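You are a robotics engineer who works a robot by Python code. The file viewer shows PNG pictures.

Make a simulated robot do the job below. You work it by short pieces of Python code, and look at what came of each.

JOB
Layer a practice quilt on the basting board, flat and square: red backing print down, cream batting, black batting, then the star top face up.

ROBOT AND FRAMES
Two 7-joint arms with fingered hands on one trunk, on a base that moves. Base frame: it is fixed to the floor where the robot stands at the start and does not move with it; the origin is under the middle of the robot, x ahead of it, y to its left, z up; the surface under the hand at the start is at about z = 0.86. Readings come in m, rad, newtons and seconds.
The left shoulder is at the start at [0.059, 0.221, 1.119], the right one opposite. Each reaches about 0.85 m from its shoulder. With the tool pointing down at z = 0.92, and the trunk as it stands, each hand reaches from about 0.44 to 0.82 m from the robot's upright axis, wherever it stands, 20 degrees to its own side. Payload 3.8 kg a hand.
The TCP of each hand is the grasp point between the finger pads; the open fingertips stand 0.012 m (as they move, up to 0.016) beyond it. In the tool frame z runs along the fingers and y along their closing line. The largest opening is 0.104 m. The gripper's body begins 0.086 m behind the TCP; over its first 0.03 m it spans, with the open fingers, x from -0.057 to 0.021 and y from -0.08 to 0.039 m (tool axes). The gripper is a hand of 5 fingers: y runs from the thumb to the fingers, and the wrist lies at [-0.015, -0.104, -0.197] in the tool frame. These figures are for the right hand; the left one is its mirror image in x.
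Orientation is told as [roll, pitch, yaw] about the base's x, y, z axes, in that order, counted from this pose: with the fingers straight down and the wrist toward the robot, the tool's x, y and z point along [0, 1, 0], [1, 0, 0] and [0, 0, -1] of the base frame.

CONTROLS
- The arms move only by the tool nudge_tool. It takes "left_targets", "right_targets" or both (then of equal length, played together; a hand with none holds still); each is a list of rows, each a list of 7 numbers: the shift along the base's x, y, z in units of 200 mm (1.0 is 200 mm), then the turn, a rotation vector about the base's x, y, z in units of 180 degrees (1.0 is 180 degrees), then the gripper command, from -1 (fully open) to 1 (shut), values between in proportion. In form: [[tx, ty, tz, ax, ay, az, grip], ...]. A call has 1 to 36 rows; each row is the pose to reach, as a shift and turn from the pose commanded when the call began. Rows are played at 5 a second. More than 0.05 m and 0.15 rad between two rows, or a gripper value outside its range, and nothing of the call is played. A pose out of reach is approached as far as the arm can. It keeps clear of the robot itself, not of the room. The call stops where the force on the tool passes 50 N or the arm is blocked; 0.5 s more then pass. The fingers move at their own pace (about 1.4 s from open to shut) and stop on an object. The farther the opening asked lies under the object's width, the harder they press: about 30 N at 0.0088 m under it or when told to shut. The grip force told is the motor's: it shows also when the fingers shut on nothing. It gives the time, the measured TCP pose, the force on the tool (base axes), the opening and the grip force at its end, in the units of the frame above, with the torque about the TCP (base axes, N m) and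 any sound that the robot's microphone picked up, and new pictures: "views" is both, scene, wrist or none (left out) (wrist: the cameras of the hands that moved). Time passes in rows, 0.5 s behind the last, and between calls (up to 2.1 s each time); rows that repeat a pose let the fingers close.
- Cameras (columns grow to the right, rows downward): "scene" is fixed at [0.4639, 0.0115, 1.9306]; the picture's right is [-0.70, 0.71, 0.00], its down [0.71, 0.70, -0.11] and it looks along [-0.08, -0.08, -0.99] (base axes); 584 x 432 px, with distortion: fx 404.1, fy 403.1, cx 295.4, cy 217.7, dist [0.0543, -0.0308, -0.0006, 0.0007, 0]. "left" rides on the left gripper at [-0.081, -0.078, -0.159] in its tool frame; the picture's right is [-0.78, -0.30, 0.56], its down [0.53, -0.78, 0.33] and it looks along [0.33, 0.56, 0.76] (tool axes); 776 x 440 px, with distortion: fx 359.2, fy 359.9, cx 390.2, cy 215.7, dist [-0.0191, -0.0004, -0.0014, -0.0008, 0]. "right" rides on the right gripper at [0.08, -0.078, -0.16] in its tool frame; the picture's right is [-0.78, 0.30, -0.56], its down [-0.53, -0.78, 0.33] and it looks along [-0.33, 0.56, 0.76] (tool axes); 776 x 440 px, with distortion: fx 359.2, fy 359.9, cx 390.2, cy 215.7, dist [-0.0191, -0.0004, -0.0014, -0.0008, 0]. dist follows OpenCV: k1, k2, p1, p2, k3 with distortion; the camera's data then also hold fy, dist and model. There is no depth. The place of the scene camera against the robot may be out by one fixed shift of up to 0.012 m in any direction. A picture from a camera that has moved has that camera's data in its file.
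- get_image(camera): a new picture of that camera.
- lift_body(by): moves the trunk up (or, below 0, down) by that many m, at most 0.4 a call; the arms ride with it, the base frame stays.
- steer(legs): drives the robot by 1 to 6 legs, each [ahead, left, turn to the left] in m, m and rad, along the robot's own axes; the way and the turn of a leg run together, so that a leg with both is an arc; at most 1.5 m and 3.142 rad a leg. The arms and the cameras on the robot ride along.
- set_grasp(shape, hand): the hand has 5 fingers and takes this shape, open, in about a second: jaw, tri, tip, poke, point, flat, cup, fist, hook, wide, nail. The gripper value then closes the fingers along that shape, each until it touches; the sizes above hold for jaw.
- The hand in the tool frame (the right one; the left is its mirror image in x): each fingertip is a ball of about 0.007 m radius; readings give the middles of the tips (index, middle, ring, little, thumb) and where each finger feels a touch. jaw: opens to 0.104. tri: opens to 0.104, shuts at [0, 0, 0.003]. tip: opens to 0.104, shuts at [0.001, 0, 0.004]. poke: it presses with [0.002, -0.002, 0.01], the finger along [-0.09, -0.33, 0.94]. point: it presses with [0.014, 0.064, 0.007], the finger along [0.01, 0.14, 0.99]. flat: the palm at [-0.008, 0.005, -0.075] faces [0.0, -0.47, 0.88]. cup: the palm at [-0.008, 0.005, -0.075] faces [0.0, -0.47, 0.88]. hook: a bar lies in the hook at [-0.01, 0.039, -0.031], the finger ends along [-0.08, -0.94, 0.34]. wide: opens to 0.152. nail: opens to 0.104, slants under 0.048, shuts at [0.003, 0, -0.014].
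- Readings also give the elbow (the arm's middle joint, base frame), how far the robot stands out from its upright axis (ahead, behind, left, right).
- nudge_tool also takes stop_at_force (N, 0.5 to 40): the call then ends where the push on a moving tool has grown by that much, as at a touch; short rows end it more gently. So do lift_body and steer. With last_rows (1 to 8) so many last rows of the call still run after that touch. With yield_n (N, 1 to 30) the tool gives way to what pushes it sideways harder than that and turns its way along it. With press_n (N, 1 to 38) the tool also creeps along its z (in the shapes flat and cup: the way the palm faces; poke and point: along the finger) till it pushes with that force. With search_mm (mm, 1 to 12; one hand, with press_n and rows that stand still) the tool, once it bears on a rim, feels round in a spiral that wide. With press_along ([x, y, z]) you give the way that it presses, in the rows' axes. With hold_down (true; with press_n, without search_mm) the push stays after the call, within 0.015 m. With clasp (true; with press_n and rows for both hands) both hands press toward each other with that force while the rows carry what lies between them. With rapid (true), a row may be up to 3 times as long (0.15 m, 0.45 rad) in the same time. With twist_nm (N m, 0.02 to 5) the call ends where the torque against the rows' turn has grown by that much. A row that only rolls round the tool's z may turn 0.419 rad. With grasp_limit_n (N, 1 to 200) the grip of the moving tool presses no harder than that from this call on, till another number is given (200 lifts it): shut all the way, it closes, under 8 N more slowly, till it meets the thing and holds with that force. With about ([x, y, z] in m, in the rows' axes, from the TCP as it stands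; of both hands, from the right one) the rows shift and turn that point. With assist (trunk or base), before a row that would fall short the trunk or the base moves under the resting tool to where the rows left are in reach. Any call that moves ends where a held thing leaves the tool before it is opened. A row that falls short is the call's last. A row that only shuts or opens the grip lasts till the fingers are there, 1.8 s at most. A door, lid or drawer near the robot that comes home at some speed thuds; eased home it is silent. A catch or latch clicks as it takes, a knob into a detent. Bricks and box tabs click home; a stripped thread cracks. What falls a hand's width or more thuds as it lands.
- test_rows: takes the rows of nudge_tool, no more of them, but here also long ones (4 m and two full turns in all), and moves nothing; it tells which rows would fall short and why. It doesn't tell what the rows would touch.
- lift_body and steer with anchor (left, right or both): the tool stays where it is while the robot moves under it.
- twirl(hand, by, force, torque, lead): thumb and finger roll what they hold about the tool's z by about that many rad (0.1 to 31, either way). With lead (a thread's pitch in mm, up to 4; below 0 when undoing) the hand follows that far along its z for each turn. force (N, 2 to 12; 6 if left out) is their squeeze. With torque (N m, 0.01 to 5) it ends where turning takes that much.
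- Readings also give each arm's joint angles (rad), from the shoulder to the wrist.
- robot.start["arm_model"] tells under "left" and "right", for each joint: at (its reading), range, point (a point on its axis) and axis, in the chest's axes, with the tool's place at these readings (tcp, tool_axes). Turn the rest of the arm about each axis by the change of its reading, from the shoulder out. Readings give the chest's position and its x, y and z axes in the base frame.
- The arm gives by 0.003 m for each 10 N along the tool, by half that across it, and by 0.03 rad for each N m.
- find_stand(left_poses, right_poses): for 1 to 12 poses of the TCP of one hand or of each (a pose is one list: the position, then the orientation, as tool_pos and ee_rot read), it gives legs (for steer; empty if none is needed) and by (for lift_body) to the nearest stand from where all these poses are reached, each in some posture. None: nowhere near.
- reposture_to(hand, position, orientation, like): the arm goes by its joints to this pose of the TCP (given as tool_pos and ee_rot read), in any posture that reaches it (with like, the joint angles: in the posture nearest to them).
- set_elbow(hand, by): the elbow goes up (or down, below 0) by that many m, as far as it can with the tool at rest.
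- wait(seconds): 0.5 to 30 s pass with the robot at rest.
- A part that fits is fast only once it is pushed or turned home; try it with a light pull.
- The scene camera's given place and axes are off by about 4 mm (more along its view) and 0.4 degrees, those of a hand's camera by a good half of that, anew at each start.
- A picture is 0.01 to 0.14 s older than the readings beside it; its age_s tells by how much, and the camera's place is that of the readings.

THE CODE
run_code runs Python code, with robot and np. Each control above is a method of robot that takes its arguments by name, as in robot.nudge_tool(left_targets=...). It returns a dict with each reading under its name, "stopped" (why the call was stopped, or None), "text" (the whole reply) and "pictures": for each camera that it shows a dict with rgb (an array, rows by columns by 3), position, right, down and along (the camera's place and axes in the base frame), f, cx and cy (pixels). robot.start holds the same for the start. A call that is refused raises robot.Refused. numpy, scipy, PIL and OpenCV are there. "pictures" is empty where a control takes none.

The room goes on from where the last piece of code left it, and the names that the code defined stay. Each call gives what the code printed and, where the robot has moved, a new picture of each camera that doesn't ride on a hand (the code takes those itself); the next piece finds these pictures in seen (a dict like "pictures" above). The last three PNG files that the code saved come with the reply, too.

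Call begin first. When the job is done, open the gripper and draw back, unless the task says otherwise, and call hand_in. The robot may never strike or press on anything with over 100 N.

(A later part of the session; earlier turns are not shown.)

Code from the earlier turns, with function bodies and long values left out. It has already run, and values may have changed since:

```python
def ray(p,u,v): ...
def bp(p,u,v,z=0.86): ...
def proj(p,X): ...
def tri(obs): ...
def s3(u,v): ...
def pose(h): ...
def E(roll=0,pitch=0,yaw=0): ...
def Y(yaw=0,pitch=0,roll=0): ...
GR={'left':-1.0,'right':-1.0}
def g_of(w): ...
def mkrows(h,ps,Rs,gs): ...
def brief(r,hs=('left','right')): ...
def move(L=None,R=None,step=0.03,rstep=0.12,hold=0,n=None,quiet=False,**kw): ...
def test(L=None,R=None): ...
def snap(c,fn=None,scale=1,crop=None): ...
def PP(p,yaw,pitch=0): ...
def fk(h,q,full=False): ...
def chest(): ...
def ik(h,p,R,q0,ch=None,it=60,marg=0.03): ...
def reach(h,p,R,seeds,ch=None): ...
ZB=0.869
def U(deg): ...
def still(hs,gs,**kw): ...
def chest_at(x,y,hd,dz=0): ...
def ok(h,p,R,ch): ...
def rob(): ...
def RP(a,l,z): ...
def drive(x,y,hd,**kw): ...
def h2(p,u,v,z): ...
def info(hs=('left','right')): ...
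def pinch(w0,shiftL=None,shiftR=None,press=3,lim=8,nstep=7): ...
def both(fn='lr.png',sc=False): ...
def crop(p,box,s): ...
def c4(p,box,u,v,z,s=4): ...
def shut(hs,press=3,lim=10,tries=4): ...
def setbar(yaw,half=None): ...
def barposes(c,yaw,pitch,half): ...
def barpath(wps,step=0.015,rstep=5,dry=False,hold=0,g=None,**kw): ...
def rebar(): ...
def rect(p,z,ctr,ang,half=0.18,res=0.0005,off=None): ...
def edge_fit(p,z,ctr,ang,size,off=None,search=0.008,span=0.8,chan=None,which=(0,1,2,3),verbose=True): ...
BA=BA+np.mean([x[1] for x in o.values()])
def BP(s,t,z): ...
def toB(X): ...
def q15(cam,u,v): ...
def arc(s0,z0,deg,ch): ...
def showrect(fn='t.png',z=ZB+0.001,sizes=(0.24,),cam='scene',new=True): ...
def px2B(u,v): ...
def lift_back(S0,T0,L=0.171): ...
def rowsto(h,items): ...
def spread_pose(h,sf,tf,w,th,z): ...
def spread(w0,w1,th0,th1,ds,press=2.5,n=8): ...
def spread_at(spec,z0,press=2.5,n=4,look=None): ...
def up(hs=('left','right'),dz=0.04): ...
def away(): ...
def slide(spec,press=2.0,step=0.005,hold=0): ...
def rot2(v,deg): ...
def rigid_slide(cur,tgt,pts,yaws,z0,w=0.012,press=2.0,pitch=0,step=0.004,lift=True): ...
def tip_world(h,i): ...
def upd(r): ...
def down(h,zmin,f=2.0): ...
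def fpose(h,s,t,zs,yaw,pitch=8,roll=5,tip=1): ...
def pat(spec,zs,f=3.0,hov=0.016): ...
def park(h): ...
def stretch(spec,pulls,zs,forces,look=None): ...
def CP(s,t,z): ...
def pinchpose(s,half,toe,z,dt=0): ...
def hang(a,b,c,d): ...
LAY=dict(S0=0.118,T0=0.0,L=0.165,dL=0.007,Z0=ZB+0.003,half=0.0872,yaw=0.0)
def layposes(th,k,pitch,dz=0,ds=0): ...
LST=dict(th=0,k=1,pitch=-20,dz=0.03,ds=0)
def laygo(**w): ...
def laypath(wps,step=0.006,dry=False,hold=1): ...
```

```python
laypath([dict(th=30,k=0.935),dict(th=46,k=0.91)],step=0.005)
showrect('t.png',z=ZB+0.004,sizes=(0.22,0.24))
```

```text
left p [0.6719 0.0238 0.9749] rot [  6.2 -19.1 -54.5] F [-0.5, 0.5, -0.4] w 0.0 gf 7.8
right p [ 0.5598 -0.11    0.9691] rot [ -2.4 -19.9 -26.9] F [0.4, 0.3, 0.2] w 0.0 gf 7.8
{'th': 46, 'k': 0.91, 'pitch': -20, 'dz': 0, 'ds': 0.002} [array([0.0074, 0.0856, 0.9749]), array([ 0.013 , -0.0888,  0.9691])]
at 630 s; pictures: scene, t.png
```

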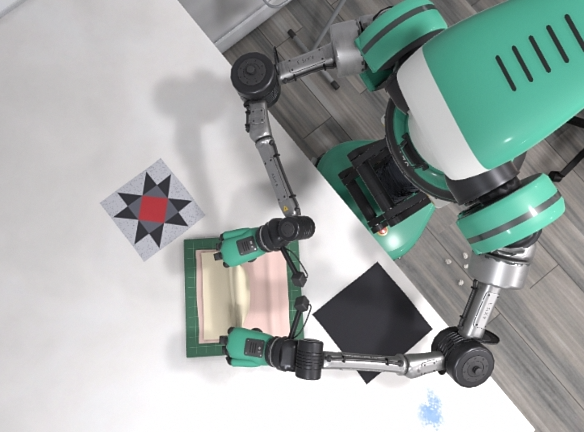

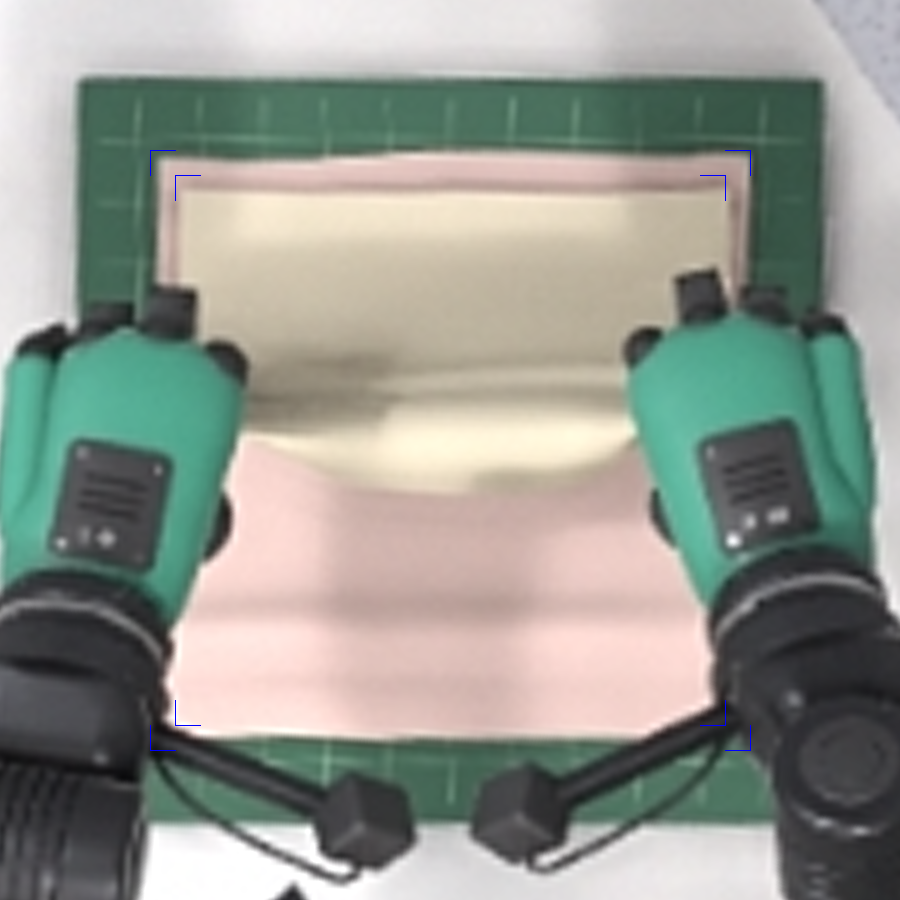

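```python
laypath([dict(th=30,k=0.92),dict(th=15,k=0.955),dict(th=4,k=0.985),dict(th=2,k=1.0,dz=0.012)],step=0.007,hold=0)
laypath([dict(th=0,k=1.0,dz=0.012,ds=0.011)],step=0.002,hold=6)
robot.wait(seconds=1.5)
laypath([dict(dz=0.0),dict(k=0.972,ds=0.009)],step=0.002)
both('lr0.png')
laypath([dict(ds=0.003,th=5,k=0.97),dict(th=15,k=0.963)],step=0.003)
both()
```

```text
left p [ 0.746  -0.0444  1.0447] rot [  6.5 -18.7 -55.7] F [0.1, 0.1, -0.9] w 0.0 gf 8.1
right p [ 0.6311 -0.1721  1.0378] rot [ -2.  -19.9 -28.5] F [-0.8, 0.2, -0.3] w 0.0 gf 7.5
{'th': 2, 'k': 1.0, 'pitch': -20, 'dz': 0.012, 'ds': 0.002} [array([0.1081, 0.0842, 1.0447]), array([ 0.1075, -0.0876,  1.0378])]
left p [ 0.757  -0.0518  1.0463] rot [  6.9 -19.2 -56.6] F [-0.5, -0.5, -0.5] w 0.0 gf 8.0
right p [ 0.6406 -0.1829  1.0381] rot [ -2.1 -19.9 -28.9] F [0.4, 0.9, 0.4] w 0.0 gf 7.9
{'th': 0, 'k': 1.0, 'pitch': -20, 'dz': 0.012, 'ds': 0.011} [array([0.1213, 0.086 , 1.0463]), array([ 0.1218, -0.0893,  1.0381])]
left p [ 0.7547 -0.0521  1.0295] rot [  6.9 -18.7 -56.1] F [0.3, -0.4, -0.5] w 0.0 gf 8.1
right p [ 0.6403 -0.1822  1.0224] rot [ -1.9 -19.7 -28.5] F [0.0, 0.3, -0.4] w 0.0 gf 8.3
{'th': 0, 'k': 0.972, 'pitch': -20, 'dz': 0.0, 'ds': 0.009} [array([0.1197, 0.0842, 1.0295]), array([ 0.1211, -0.089 ,  1.0224])]
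left p [ 0.7225 -0.0205  1.0206] rot [  6.8 -18.9 -55.9] F [0.1, -1.0, 0.4] w 0.0 gf 7.6
right p [ 0.6054 -0.1526  1.015 ] rot [ -1.5 -20.1 -28.1] F [0.7, 0.8, 0.1] w 0.0 gf 8.0
{'th': 15, 'k': 0.963, 'pitch': -20, 'dz': 0.0, 'ds': 0.003} [array([0.0747, 0.0863, 1.0206]), array([ 0.0754, -0.0902,  1.015 ])]
at 646 s; pictures: scene, lr0.png, lr.png
```

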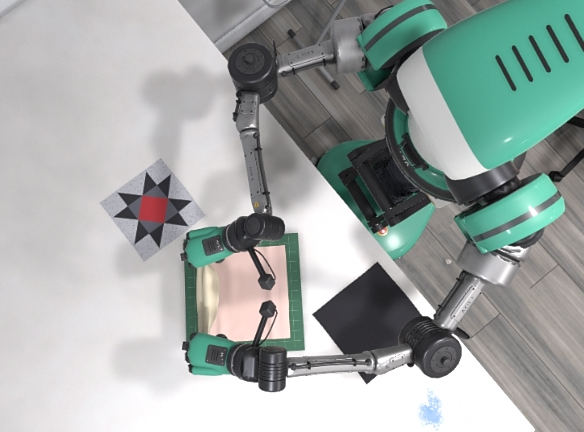

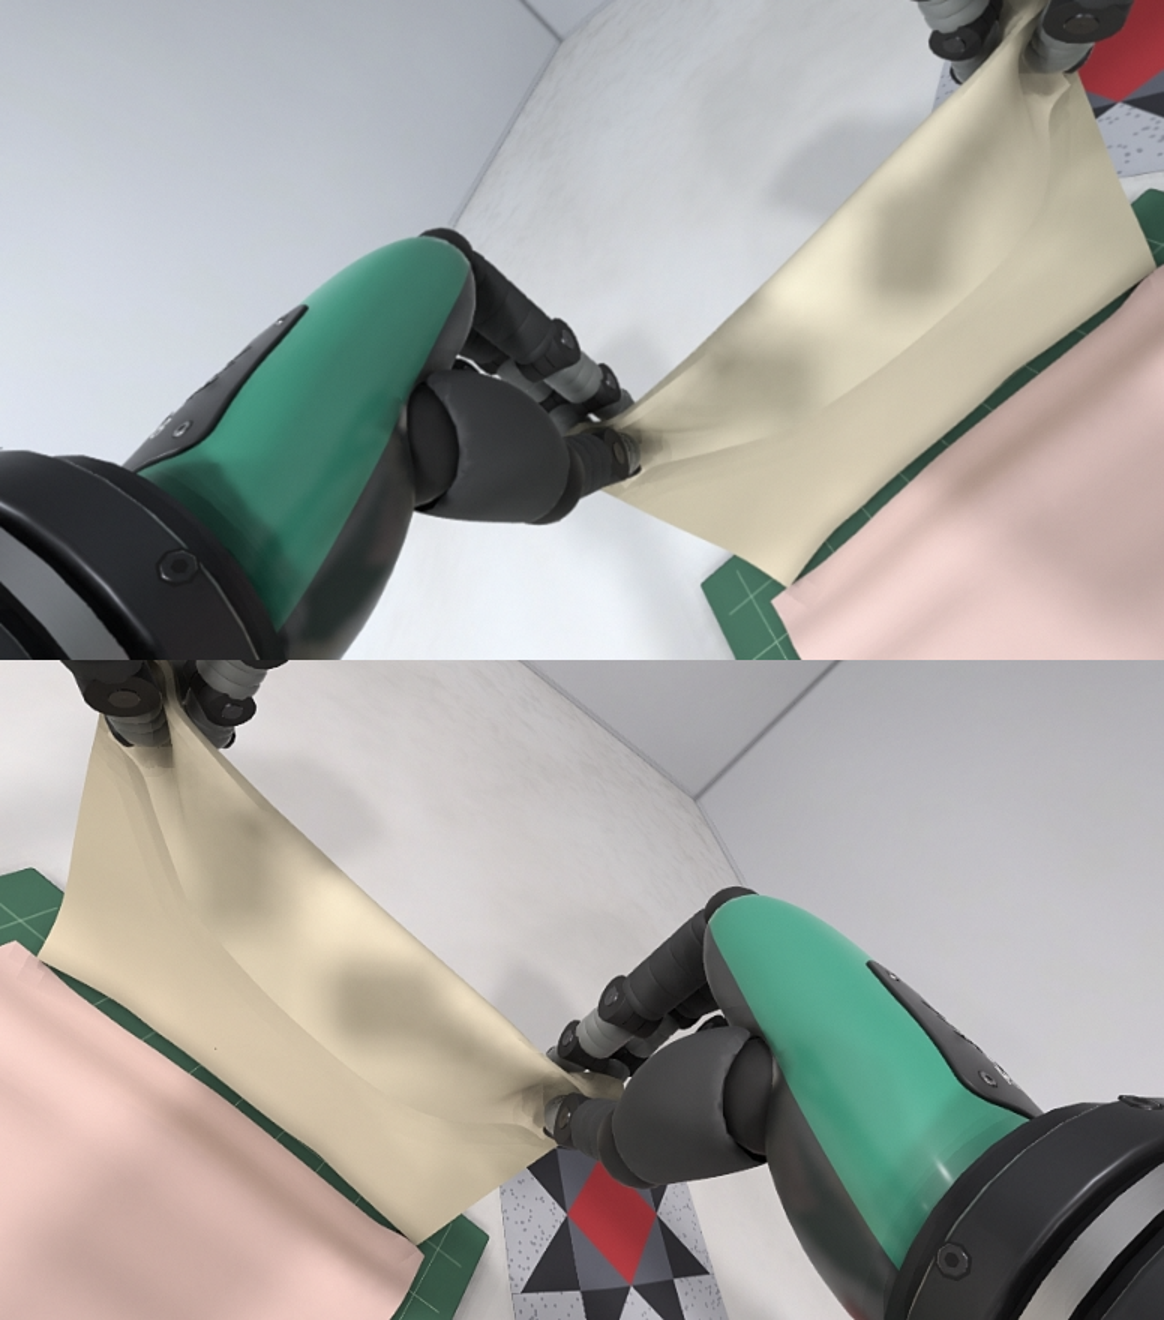

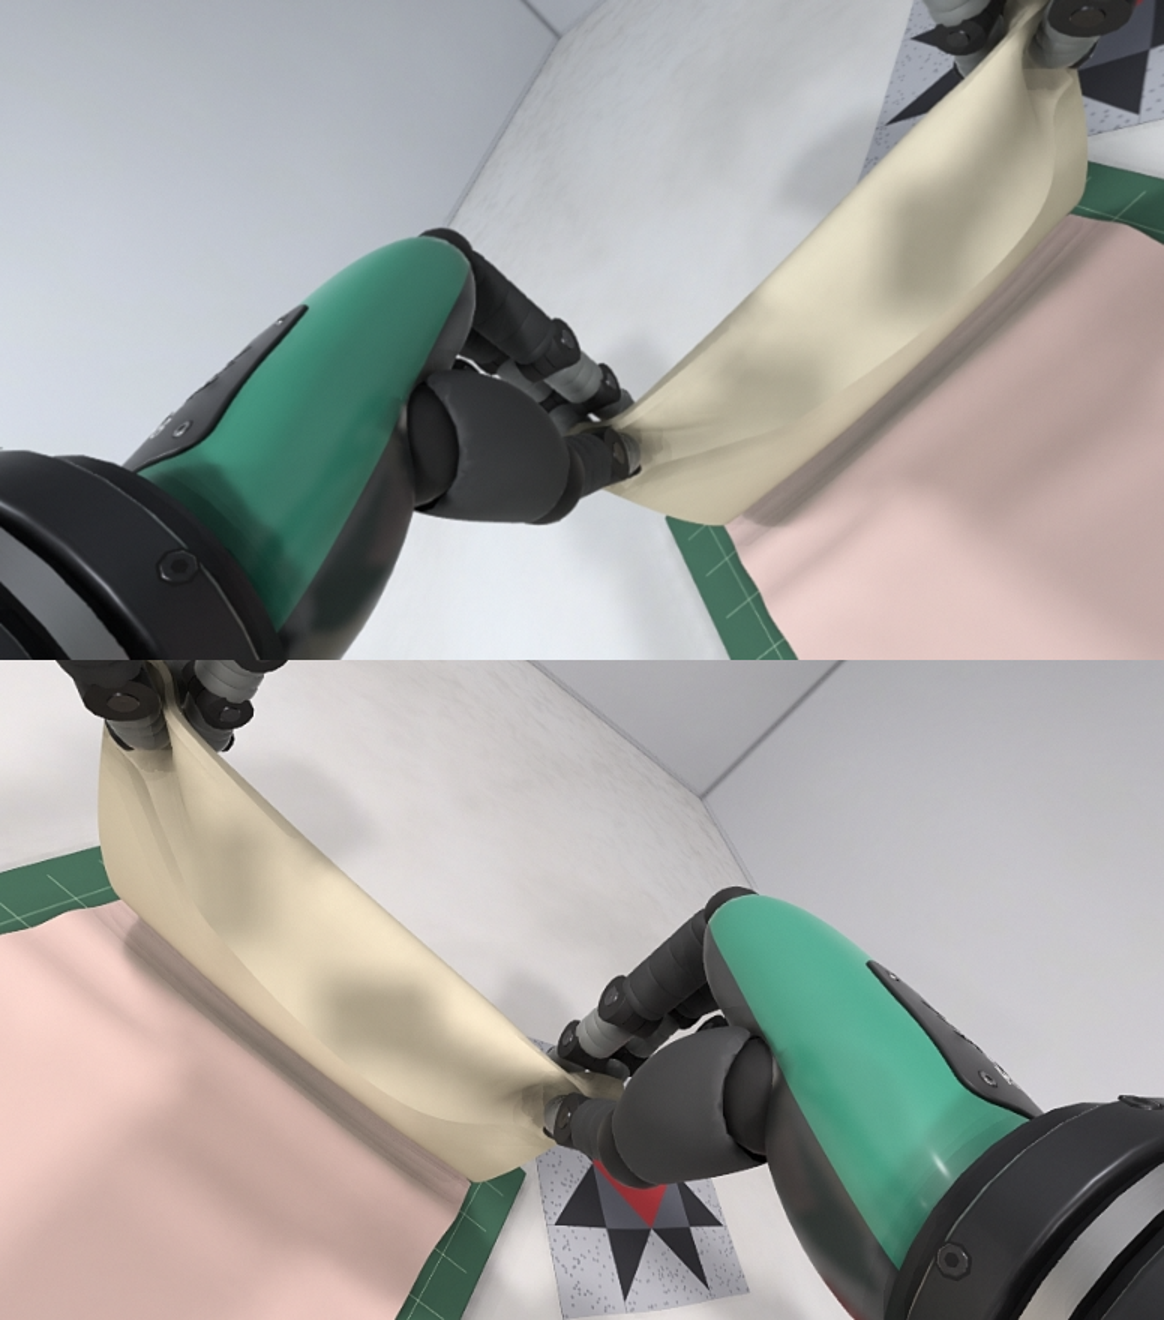

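```python
laypath([dict(th=30,k=0.935),dict(th=48,k=0.91)],step=0.005)
showrect('t.png',z=ZB+0.004,sizes=(0.22,0.24))
```

```text
left p [0.6698 0.0244 0.9714] rot [  5.8 -19.1 -54. ] F [-0.5, 0.7, 0.2] w 0.0 gf 8.3
right p [ 0.5577 -0.1063  0.9669] rot [ -2.6 -19.7 -27.2] F [0.4, 0.6, -0.6] w 0.0 gf 7.9
{'th': 48, 'k': 0.91, 'pitch': -20, 'dz': 0.0, 'ds': 0.003} [array([0.0055, 0.0847, 0.9714]), array([ 0.009 , -0.0875,  0.9669])]
at 650 s; pictures: scene, t.png
```

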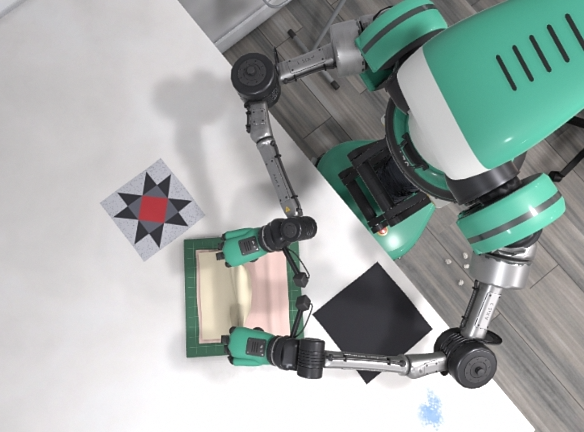

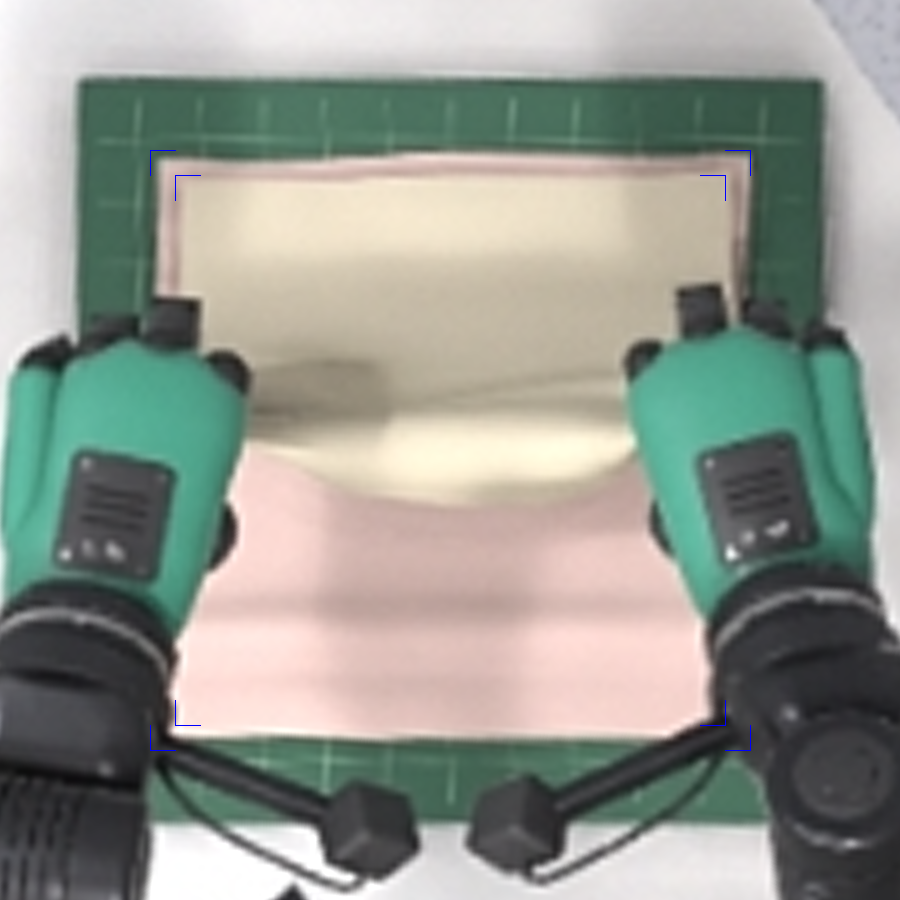

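```python
laypath([dict(th=62,k=0.90,pitch=-13),dict(th=72,k=0.895,pitch=-5),dict(th=78,k=0.89,pitch=0)],step=0.005)
showrect('t.png',z=ZB+0.004,sizes=(0.22,0.24))
both()
```

```text
left p [0.646  0.0478 0.9016] rot [  0.2  -0.3 -52.8] F [-0.6, -0.3, 0.8] w 0.0 gf 8.1
right p [ 0.5353 -0.0885  0.9011] rot [  0.9  -0.1 -26.1] F [0.7, -0.4, -0.3] w 0.0 gf 7.8
{'th': 78, 'k': 0.89, 'pitch': 0, 'dz': 0.0, 'ds': 0.003} [array([-0.0279,  0.0863,  0.9016]), array([-0.0196, -0.0891,  0.9011])]
at 656 s; pictures: scene, t.png, lr.png
```

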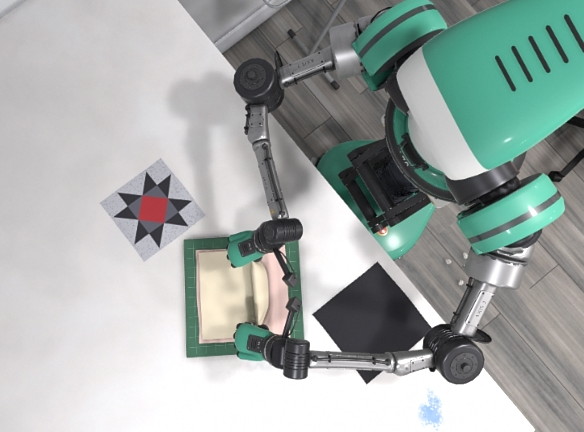

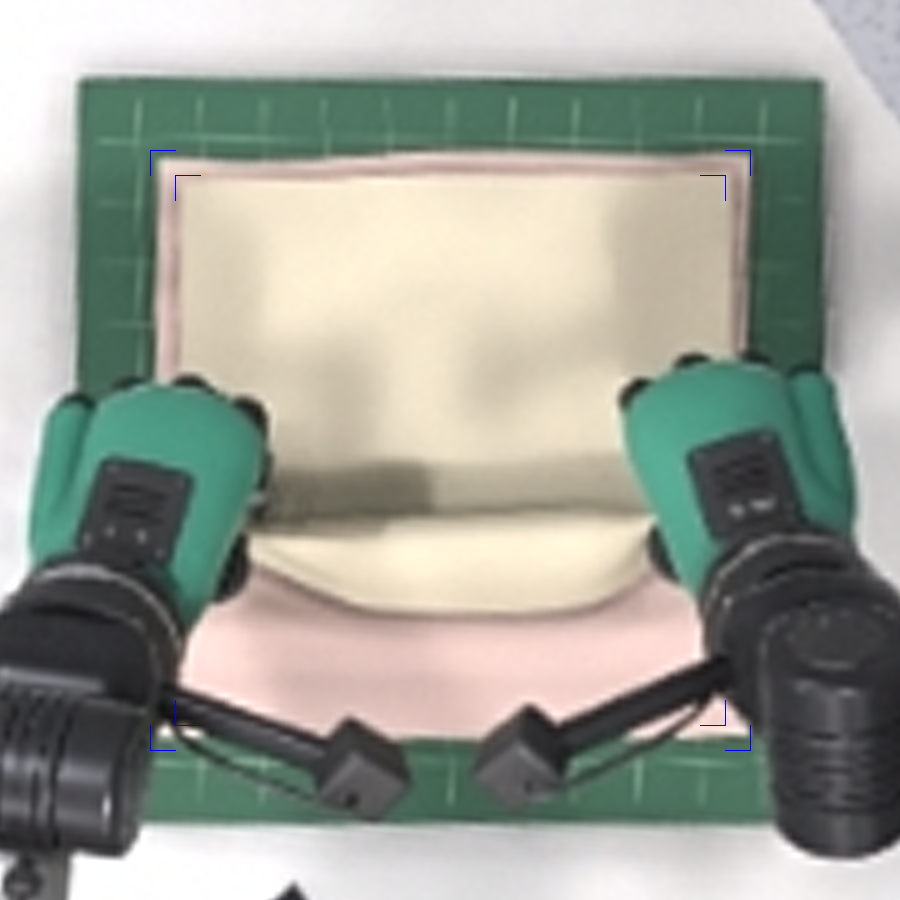

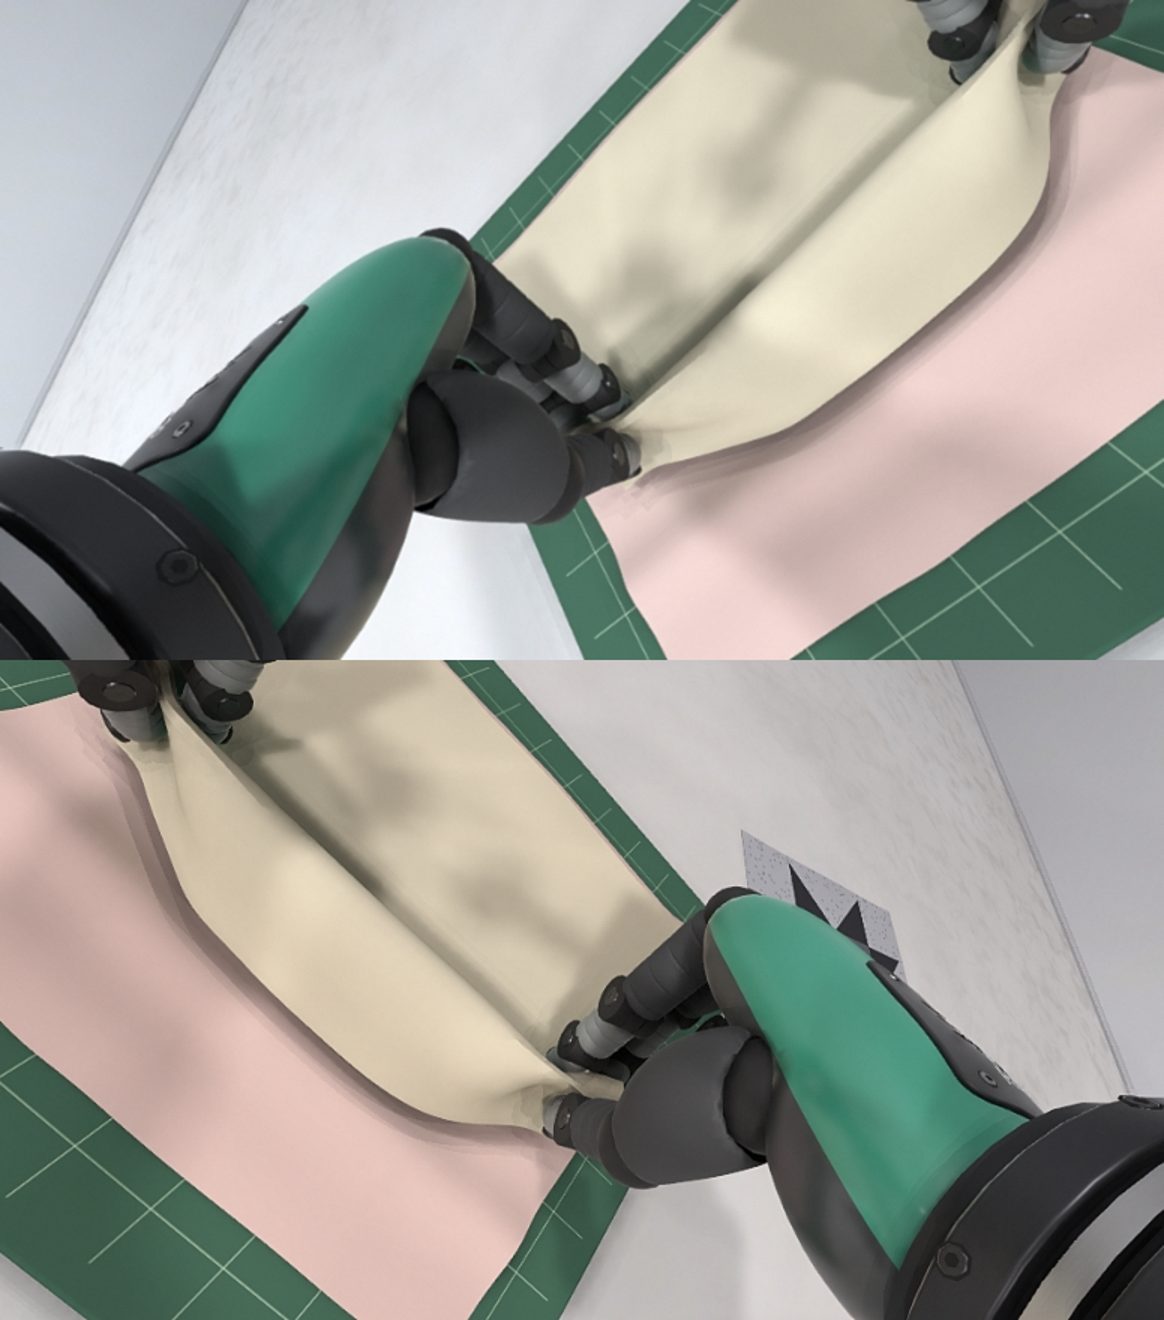

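```python
def release(back=0.025,dz=0.004,n=8):
    fr=[0.03,0.08]+list(np.linspace(0.2,1,n-2))+[1,1]
    rows=[list((-back*f*U(BA)+[0,0,dz*f])/0.2)+[0,0,0,-1.0] for f in fr]
    r=upd(robot.nudge_tool(left_targets=rows,right_targets=rows)); GR['left']=GR['right']=-1.0; brief(r)
release()
both('lr0.png')
up(dz=0.05)
park('left');park('right')
showrect('t.png',z=ZB+0.004,sizes=(0.22,0.24))
both()
```

```text
left p [0.6274 0.0646 0.9066] rot [  0.2  -0.3 -52.8] F [0.1, -0.4, -0.5] w 0.0972 gf 0.0
right p [ 0.5162 -0.0728  0.9047] rot [  0.7  -0.1 -26.1] F [0.2, -0.2, -0.5] w 0.097 gf 0.0
at 672 s; pictures: scene, lr0.png, t.png, lr.png
```

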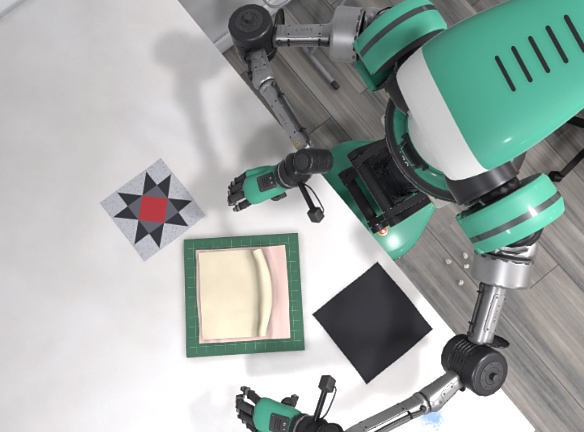

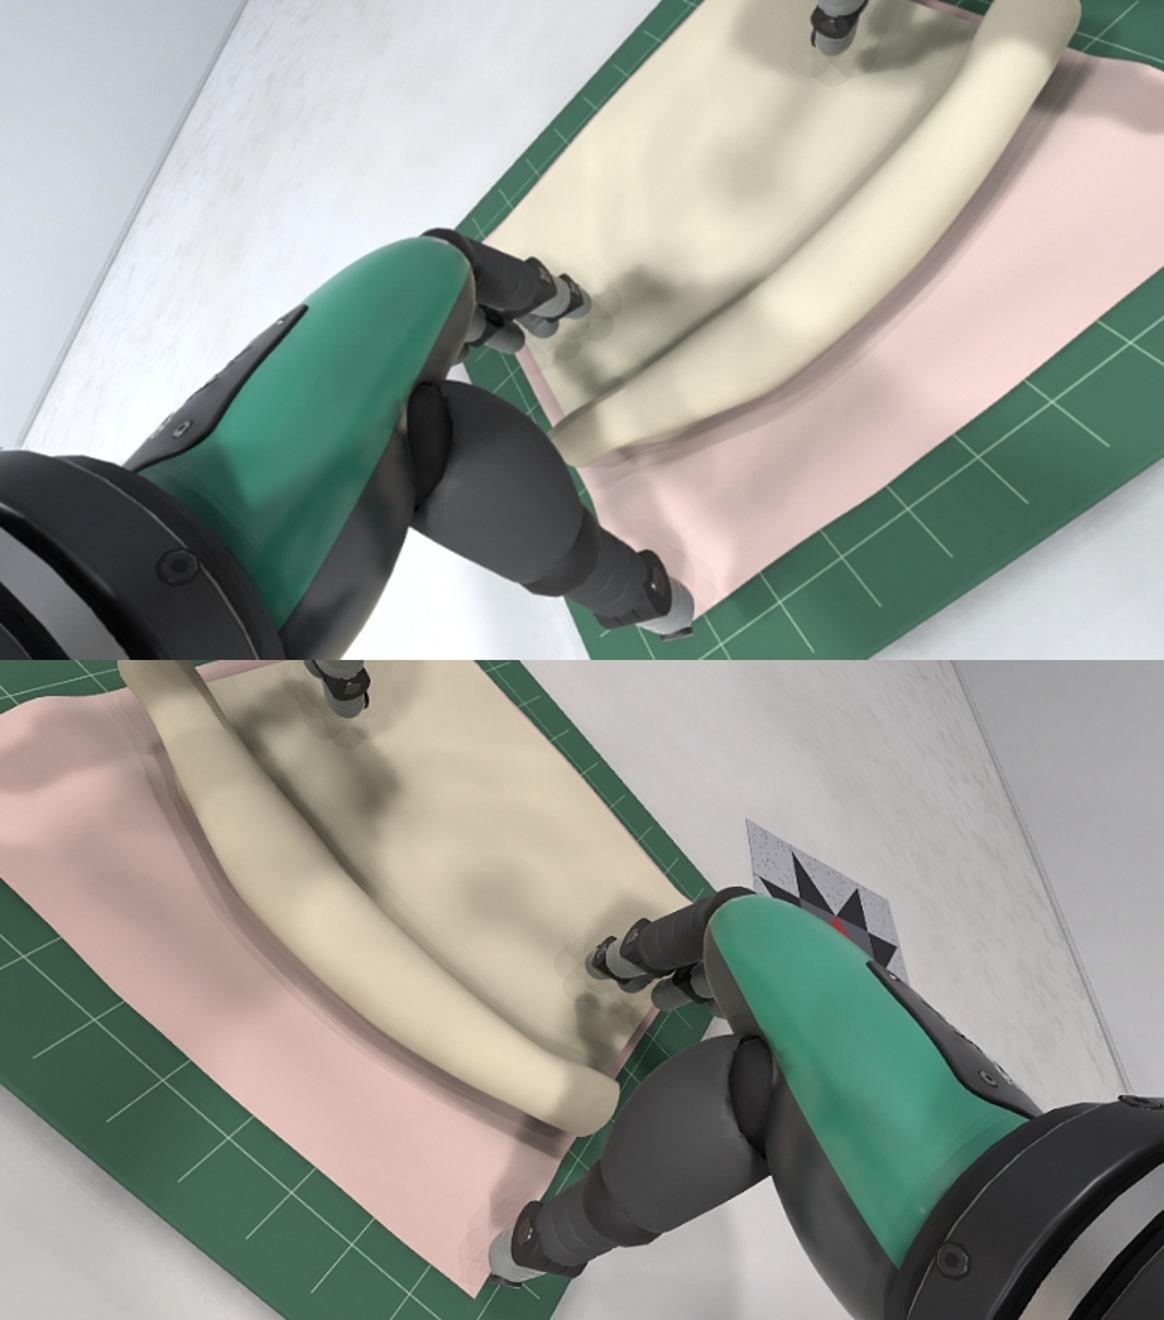

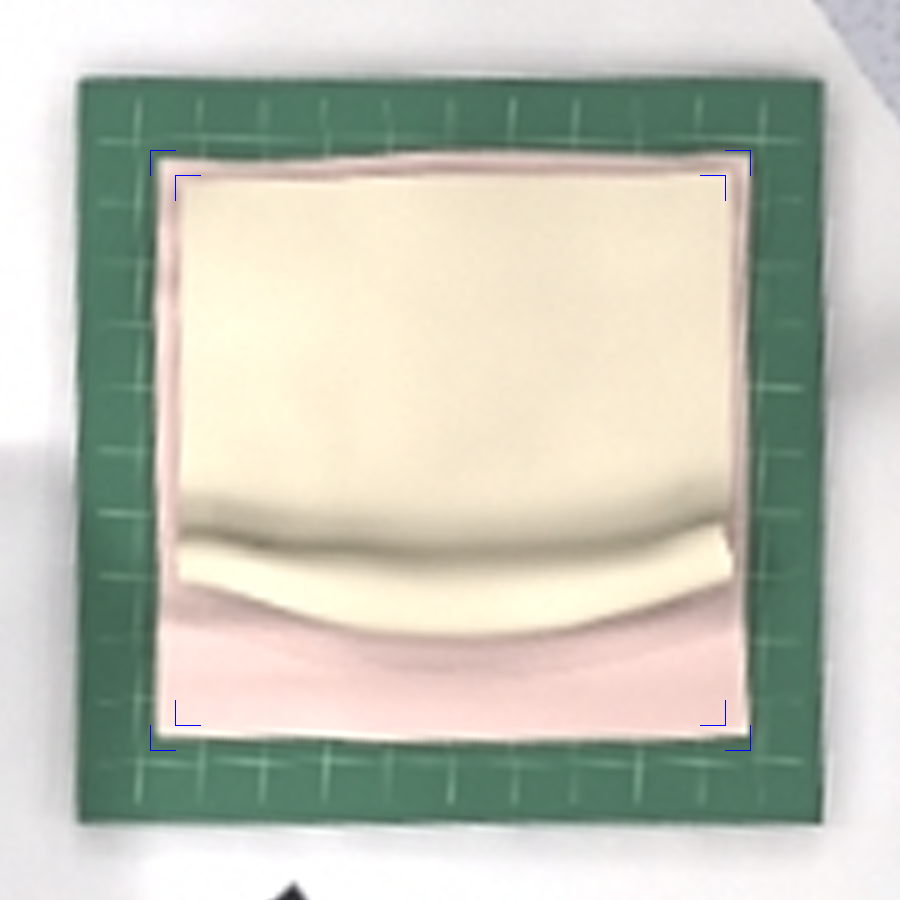

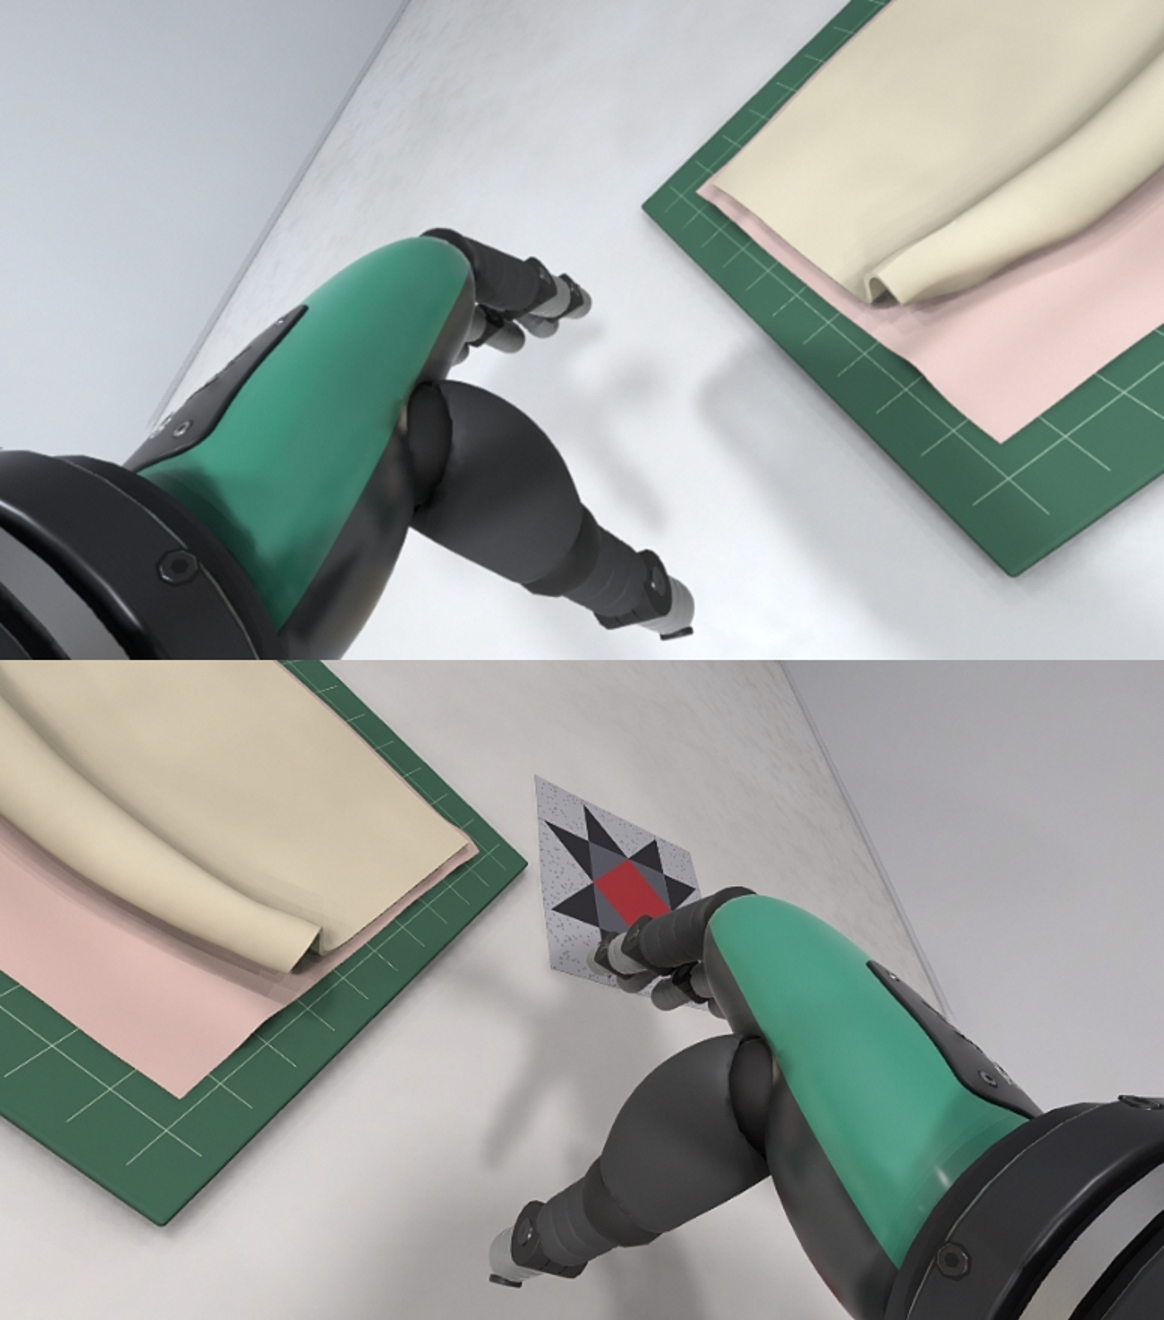

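```python
def pp(s,half,toe,z,dt=0,pitch=0,sr=None):
    return dict(L=(BP(s,half+dt,z),Y(BA)*Y(0,pitch)*Y(-toe)),R=(BP(s if sr is None else sr,-half+dt,z),Y(BA)*Y(0,pitch)*Y(toe)))
P=pp(-0.047,0.088,13,0.945,-0.002)
move(L=P['L']+(g_of(0.06),),R=P['R']+(g_of(0.06),),hold=1,quiet=True)
move(**pp(-0.047,0.088,13,0.895,-0.002),step=0.008)
both('lr0.png')
still(('left','right'),[1.0]*2,grasp_limit_n=5)
still(('left','right'),[1.0]*4)
both()
```

```text
left p [0.6333 0.0619 0.8977] rot [  0.3   0.  -54.9] F [0.3, 0.6, 0.7] w 0.0594 gf 0.0
right p [ 0.516  -0.0716  0.8933] rot [  0.    0.2 -28.5] F [0.2, 0.8, 0.2] w 0.0604 gf 0.0
left p [0.6333 0.0619 0.8979] rot [  0.3   0.  -54.9] F [0.0, -0.2, -1.1] w 0.0 gf 4.1
right p [ 0.5159 -0.0715  0.8937] rot [  0.    0.1 -28.5] F [-0.3, -0.3, -0.5] w 0.0 gf 5.0
   tips [-0.0053, 0.004, 0.0035] [0.0002, -0.0135, 0.0033] touch None meanF [0.17, 0.08, 0.03]
   tips [0.0062, 0.0022, 0.0036] [-0.0005, -0.0134, 0.004] touch None meanF [0.01, -0.1, -0.01]
left p [0.6333 0.0619 0.8979] rot [  0.3   0.  -54.9] F [0.3, -0.4, -0.7] w 0.0 gf 4.8
right p [ 0.5159 -0.0715  0.8937] rot [  0.    0.1 -28.5] F [-0.1, 0.1, 0.0] w 0.0 gf 5.0
   tips [-0.0061, 0.0026, 0.0035] [0.0002, -0.0135, 0.0033] touch None meanF [0.07, -0.04, -0.18]
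   tips [0.0062, 0.0022, 0.0036] [-0.0005, -0.0134, 0.004] touch None meanF [0.17, -0.08, -0.01]
at 681 s; pictures: scene, lr0.png, lr.png
```

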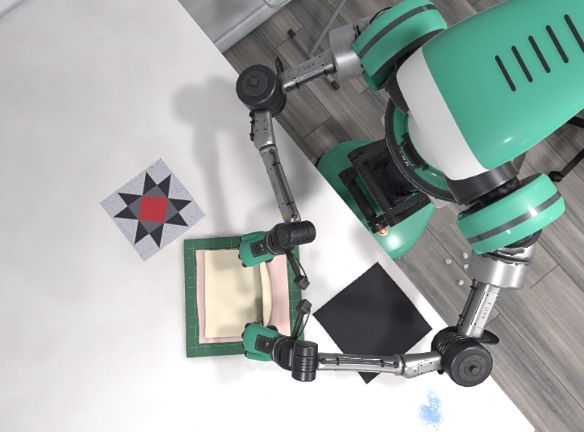

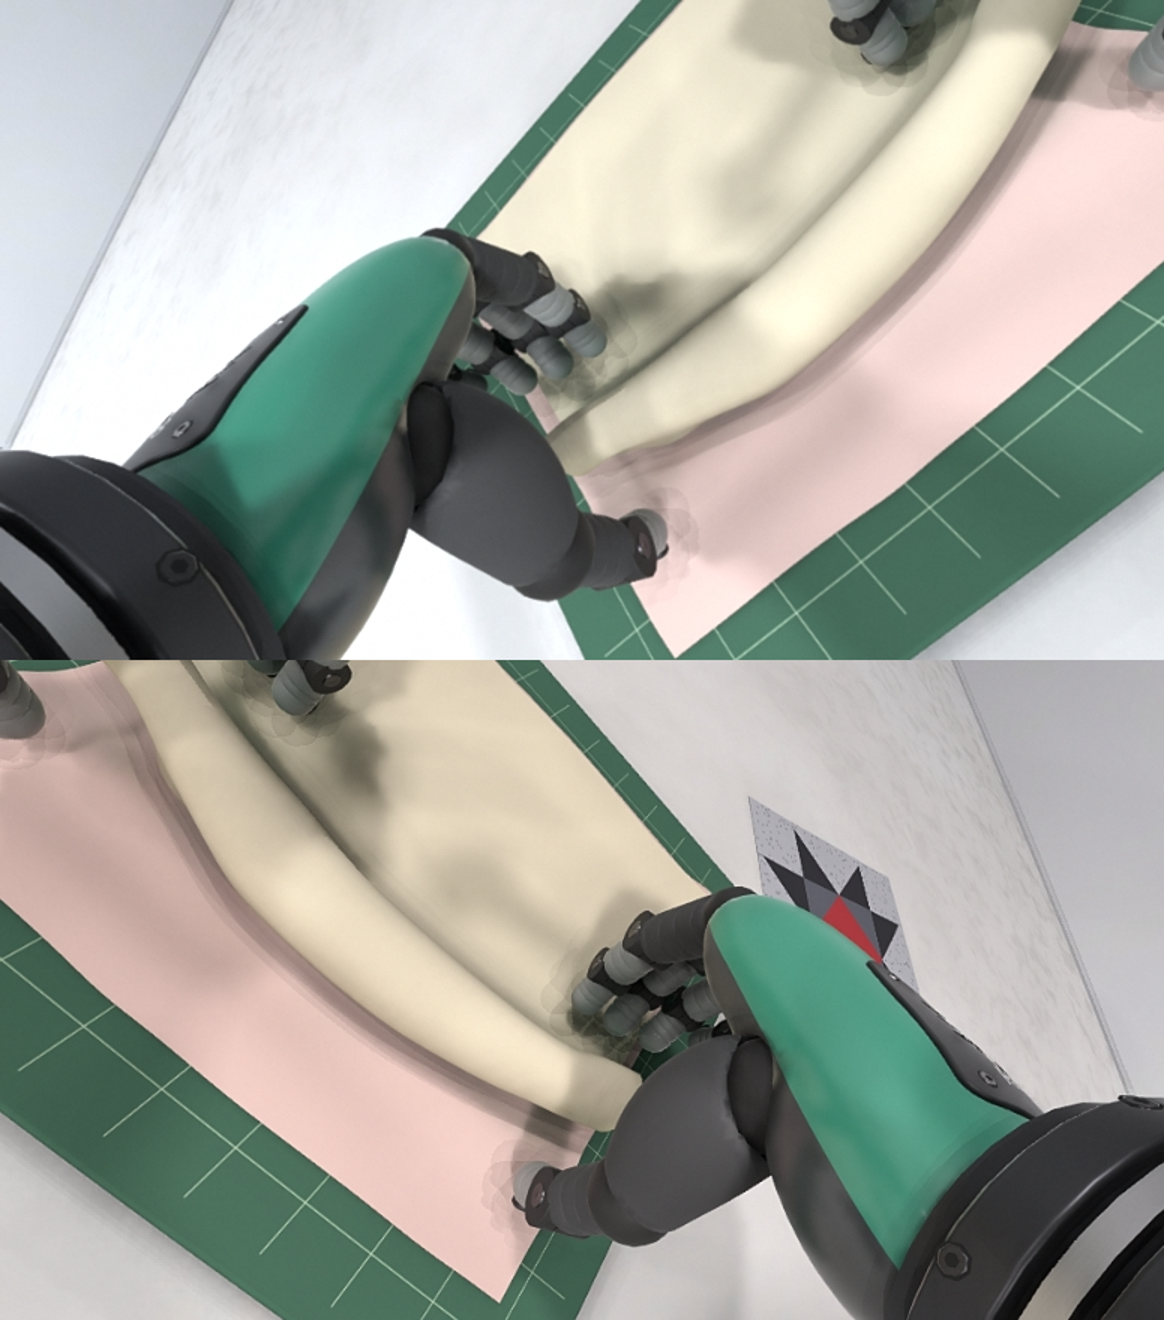

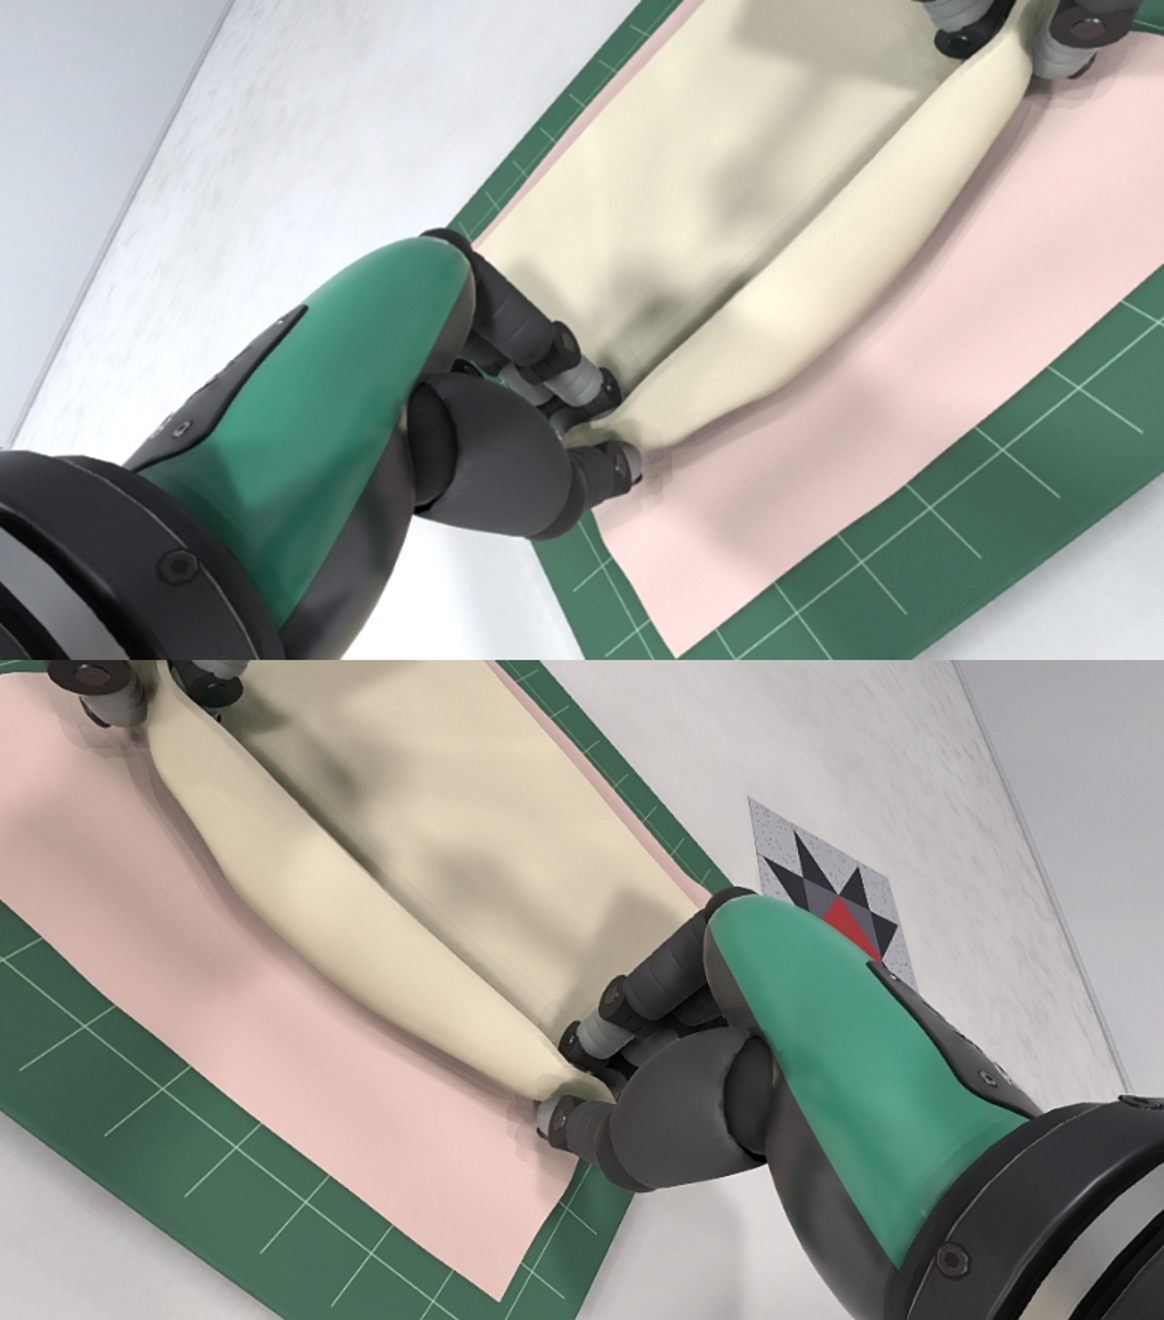

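```python
showrect('t.png',z=ZB+0.004,sizes=(0.22,0.24))
```

```text
at 681 s; pictures: t.png
```

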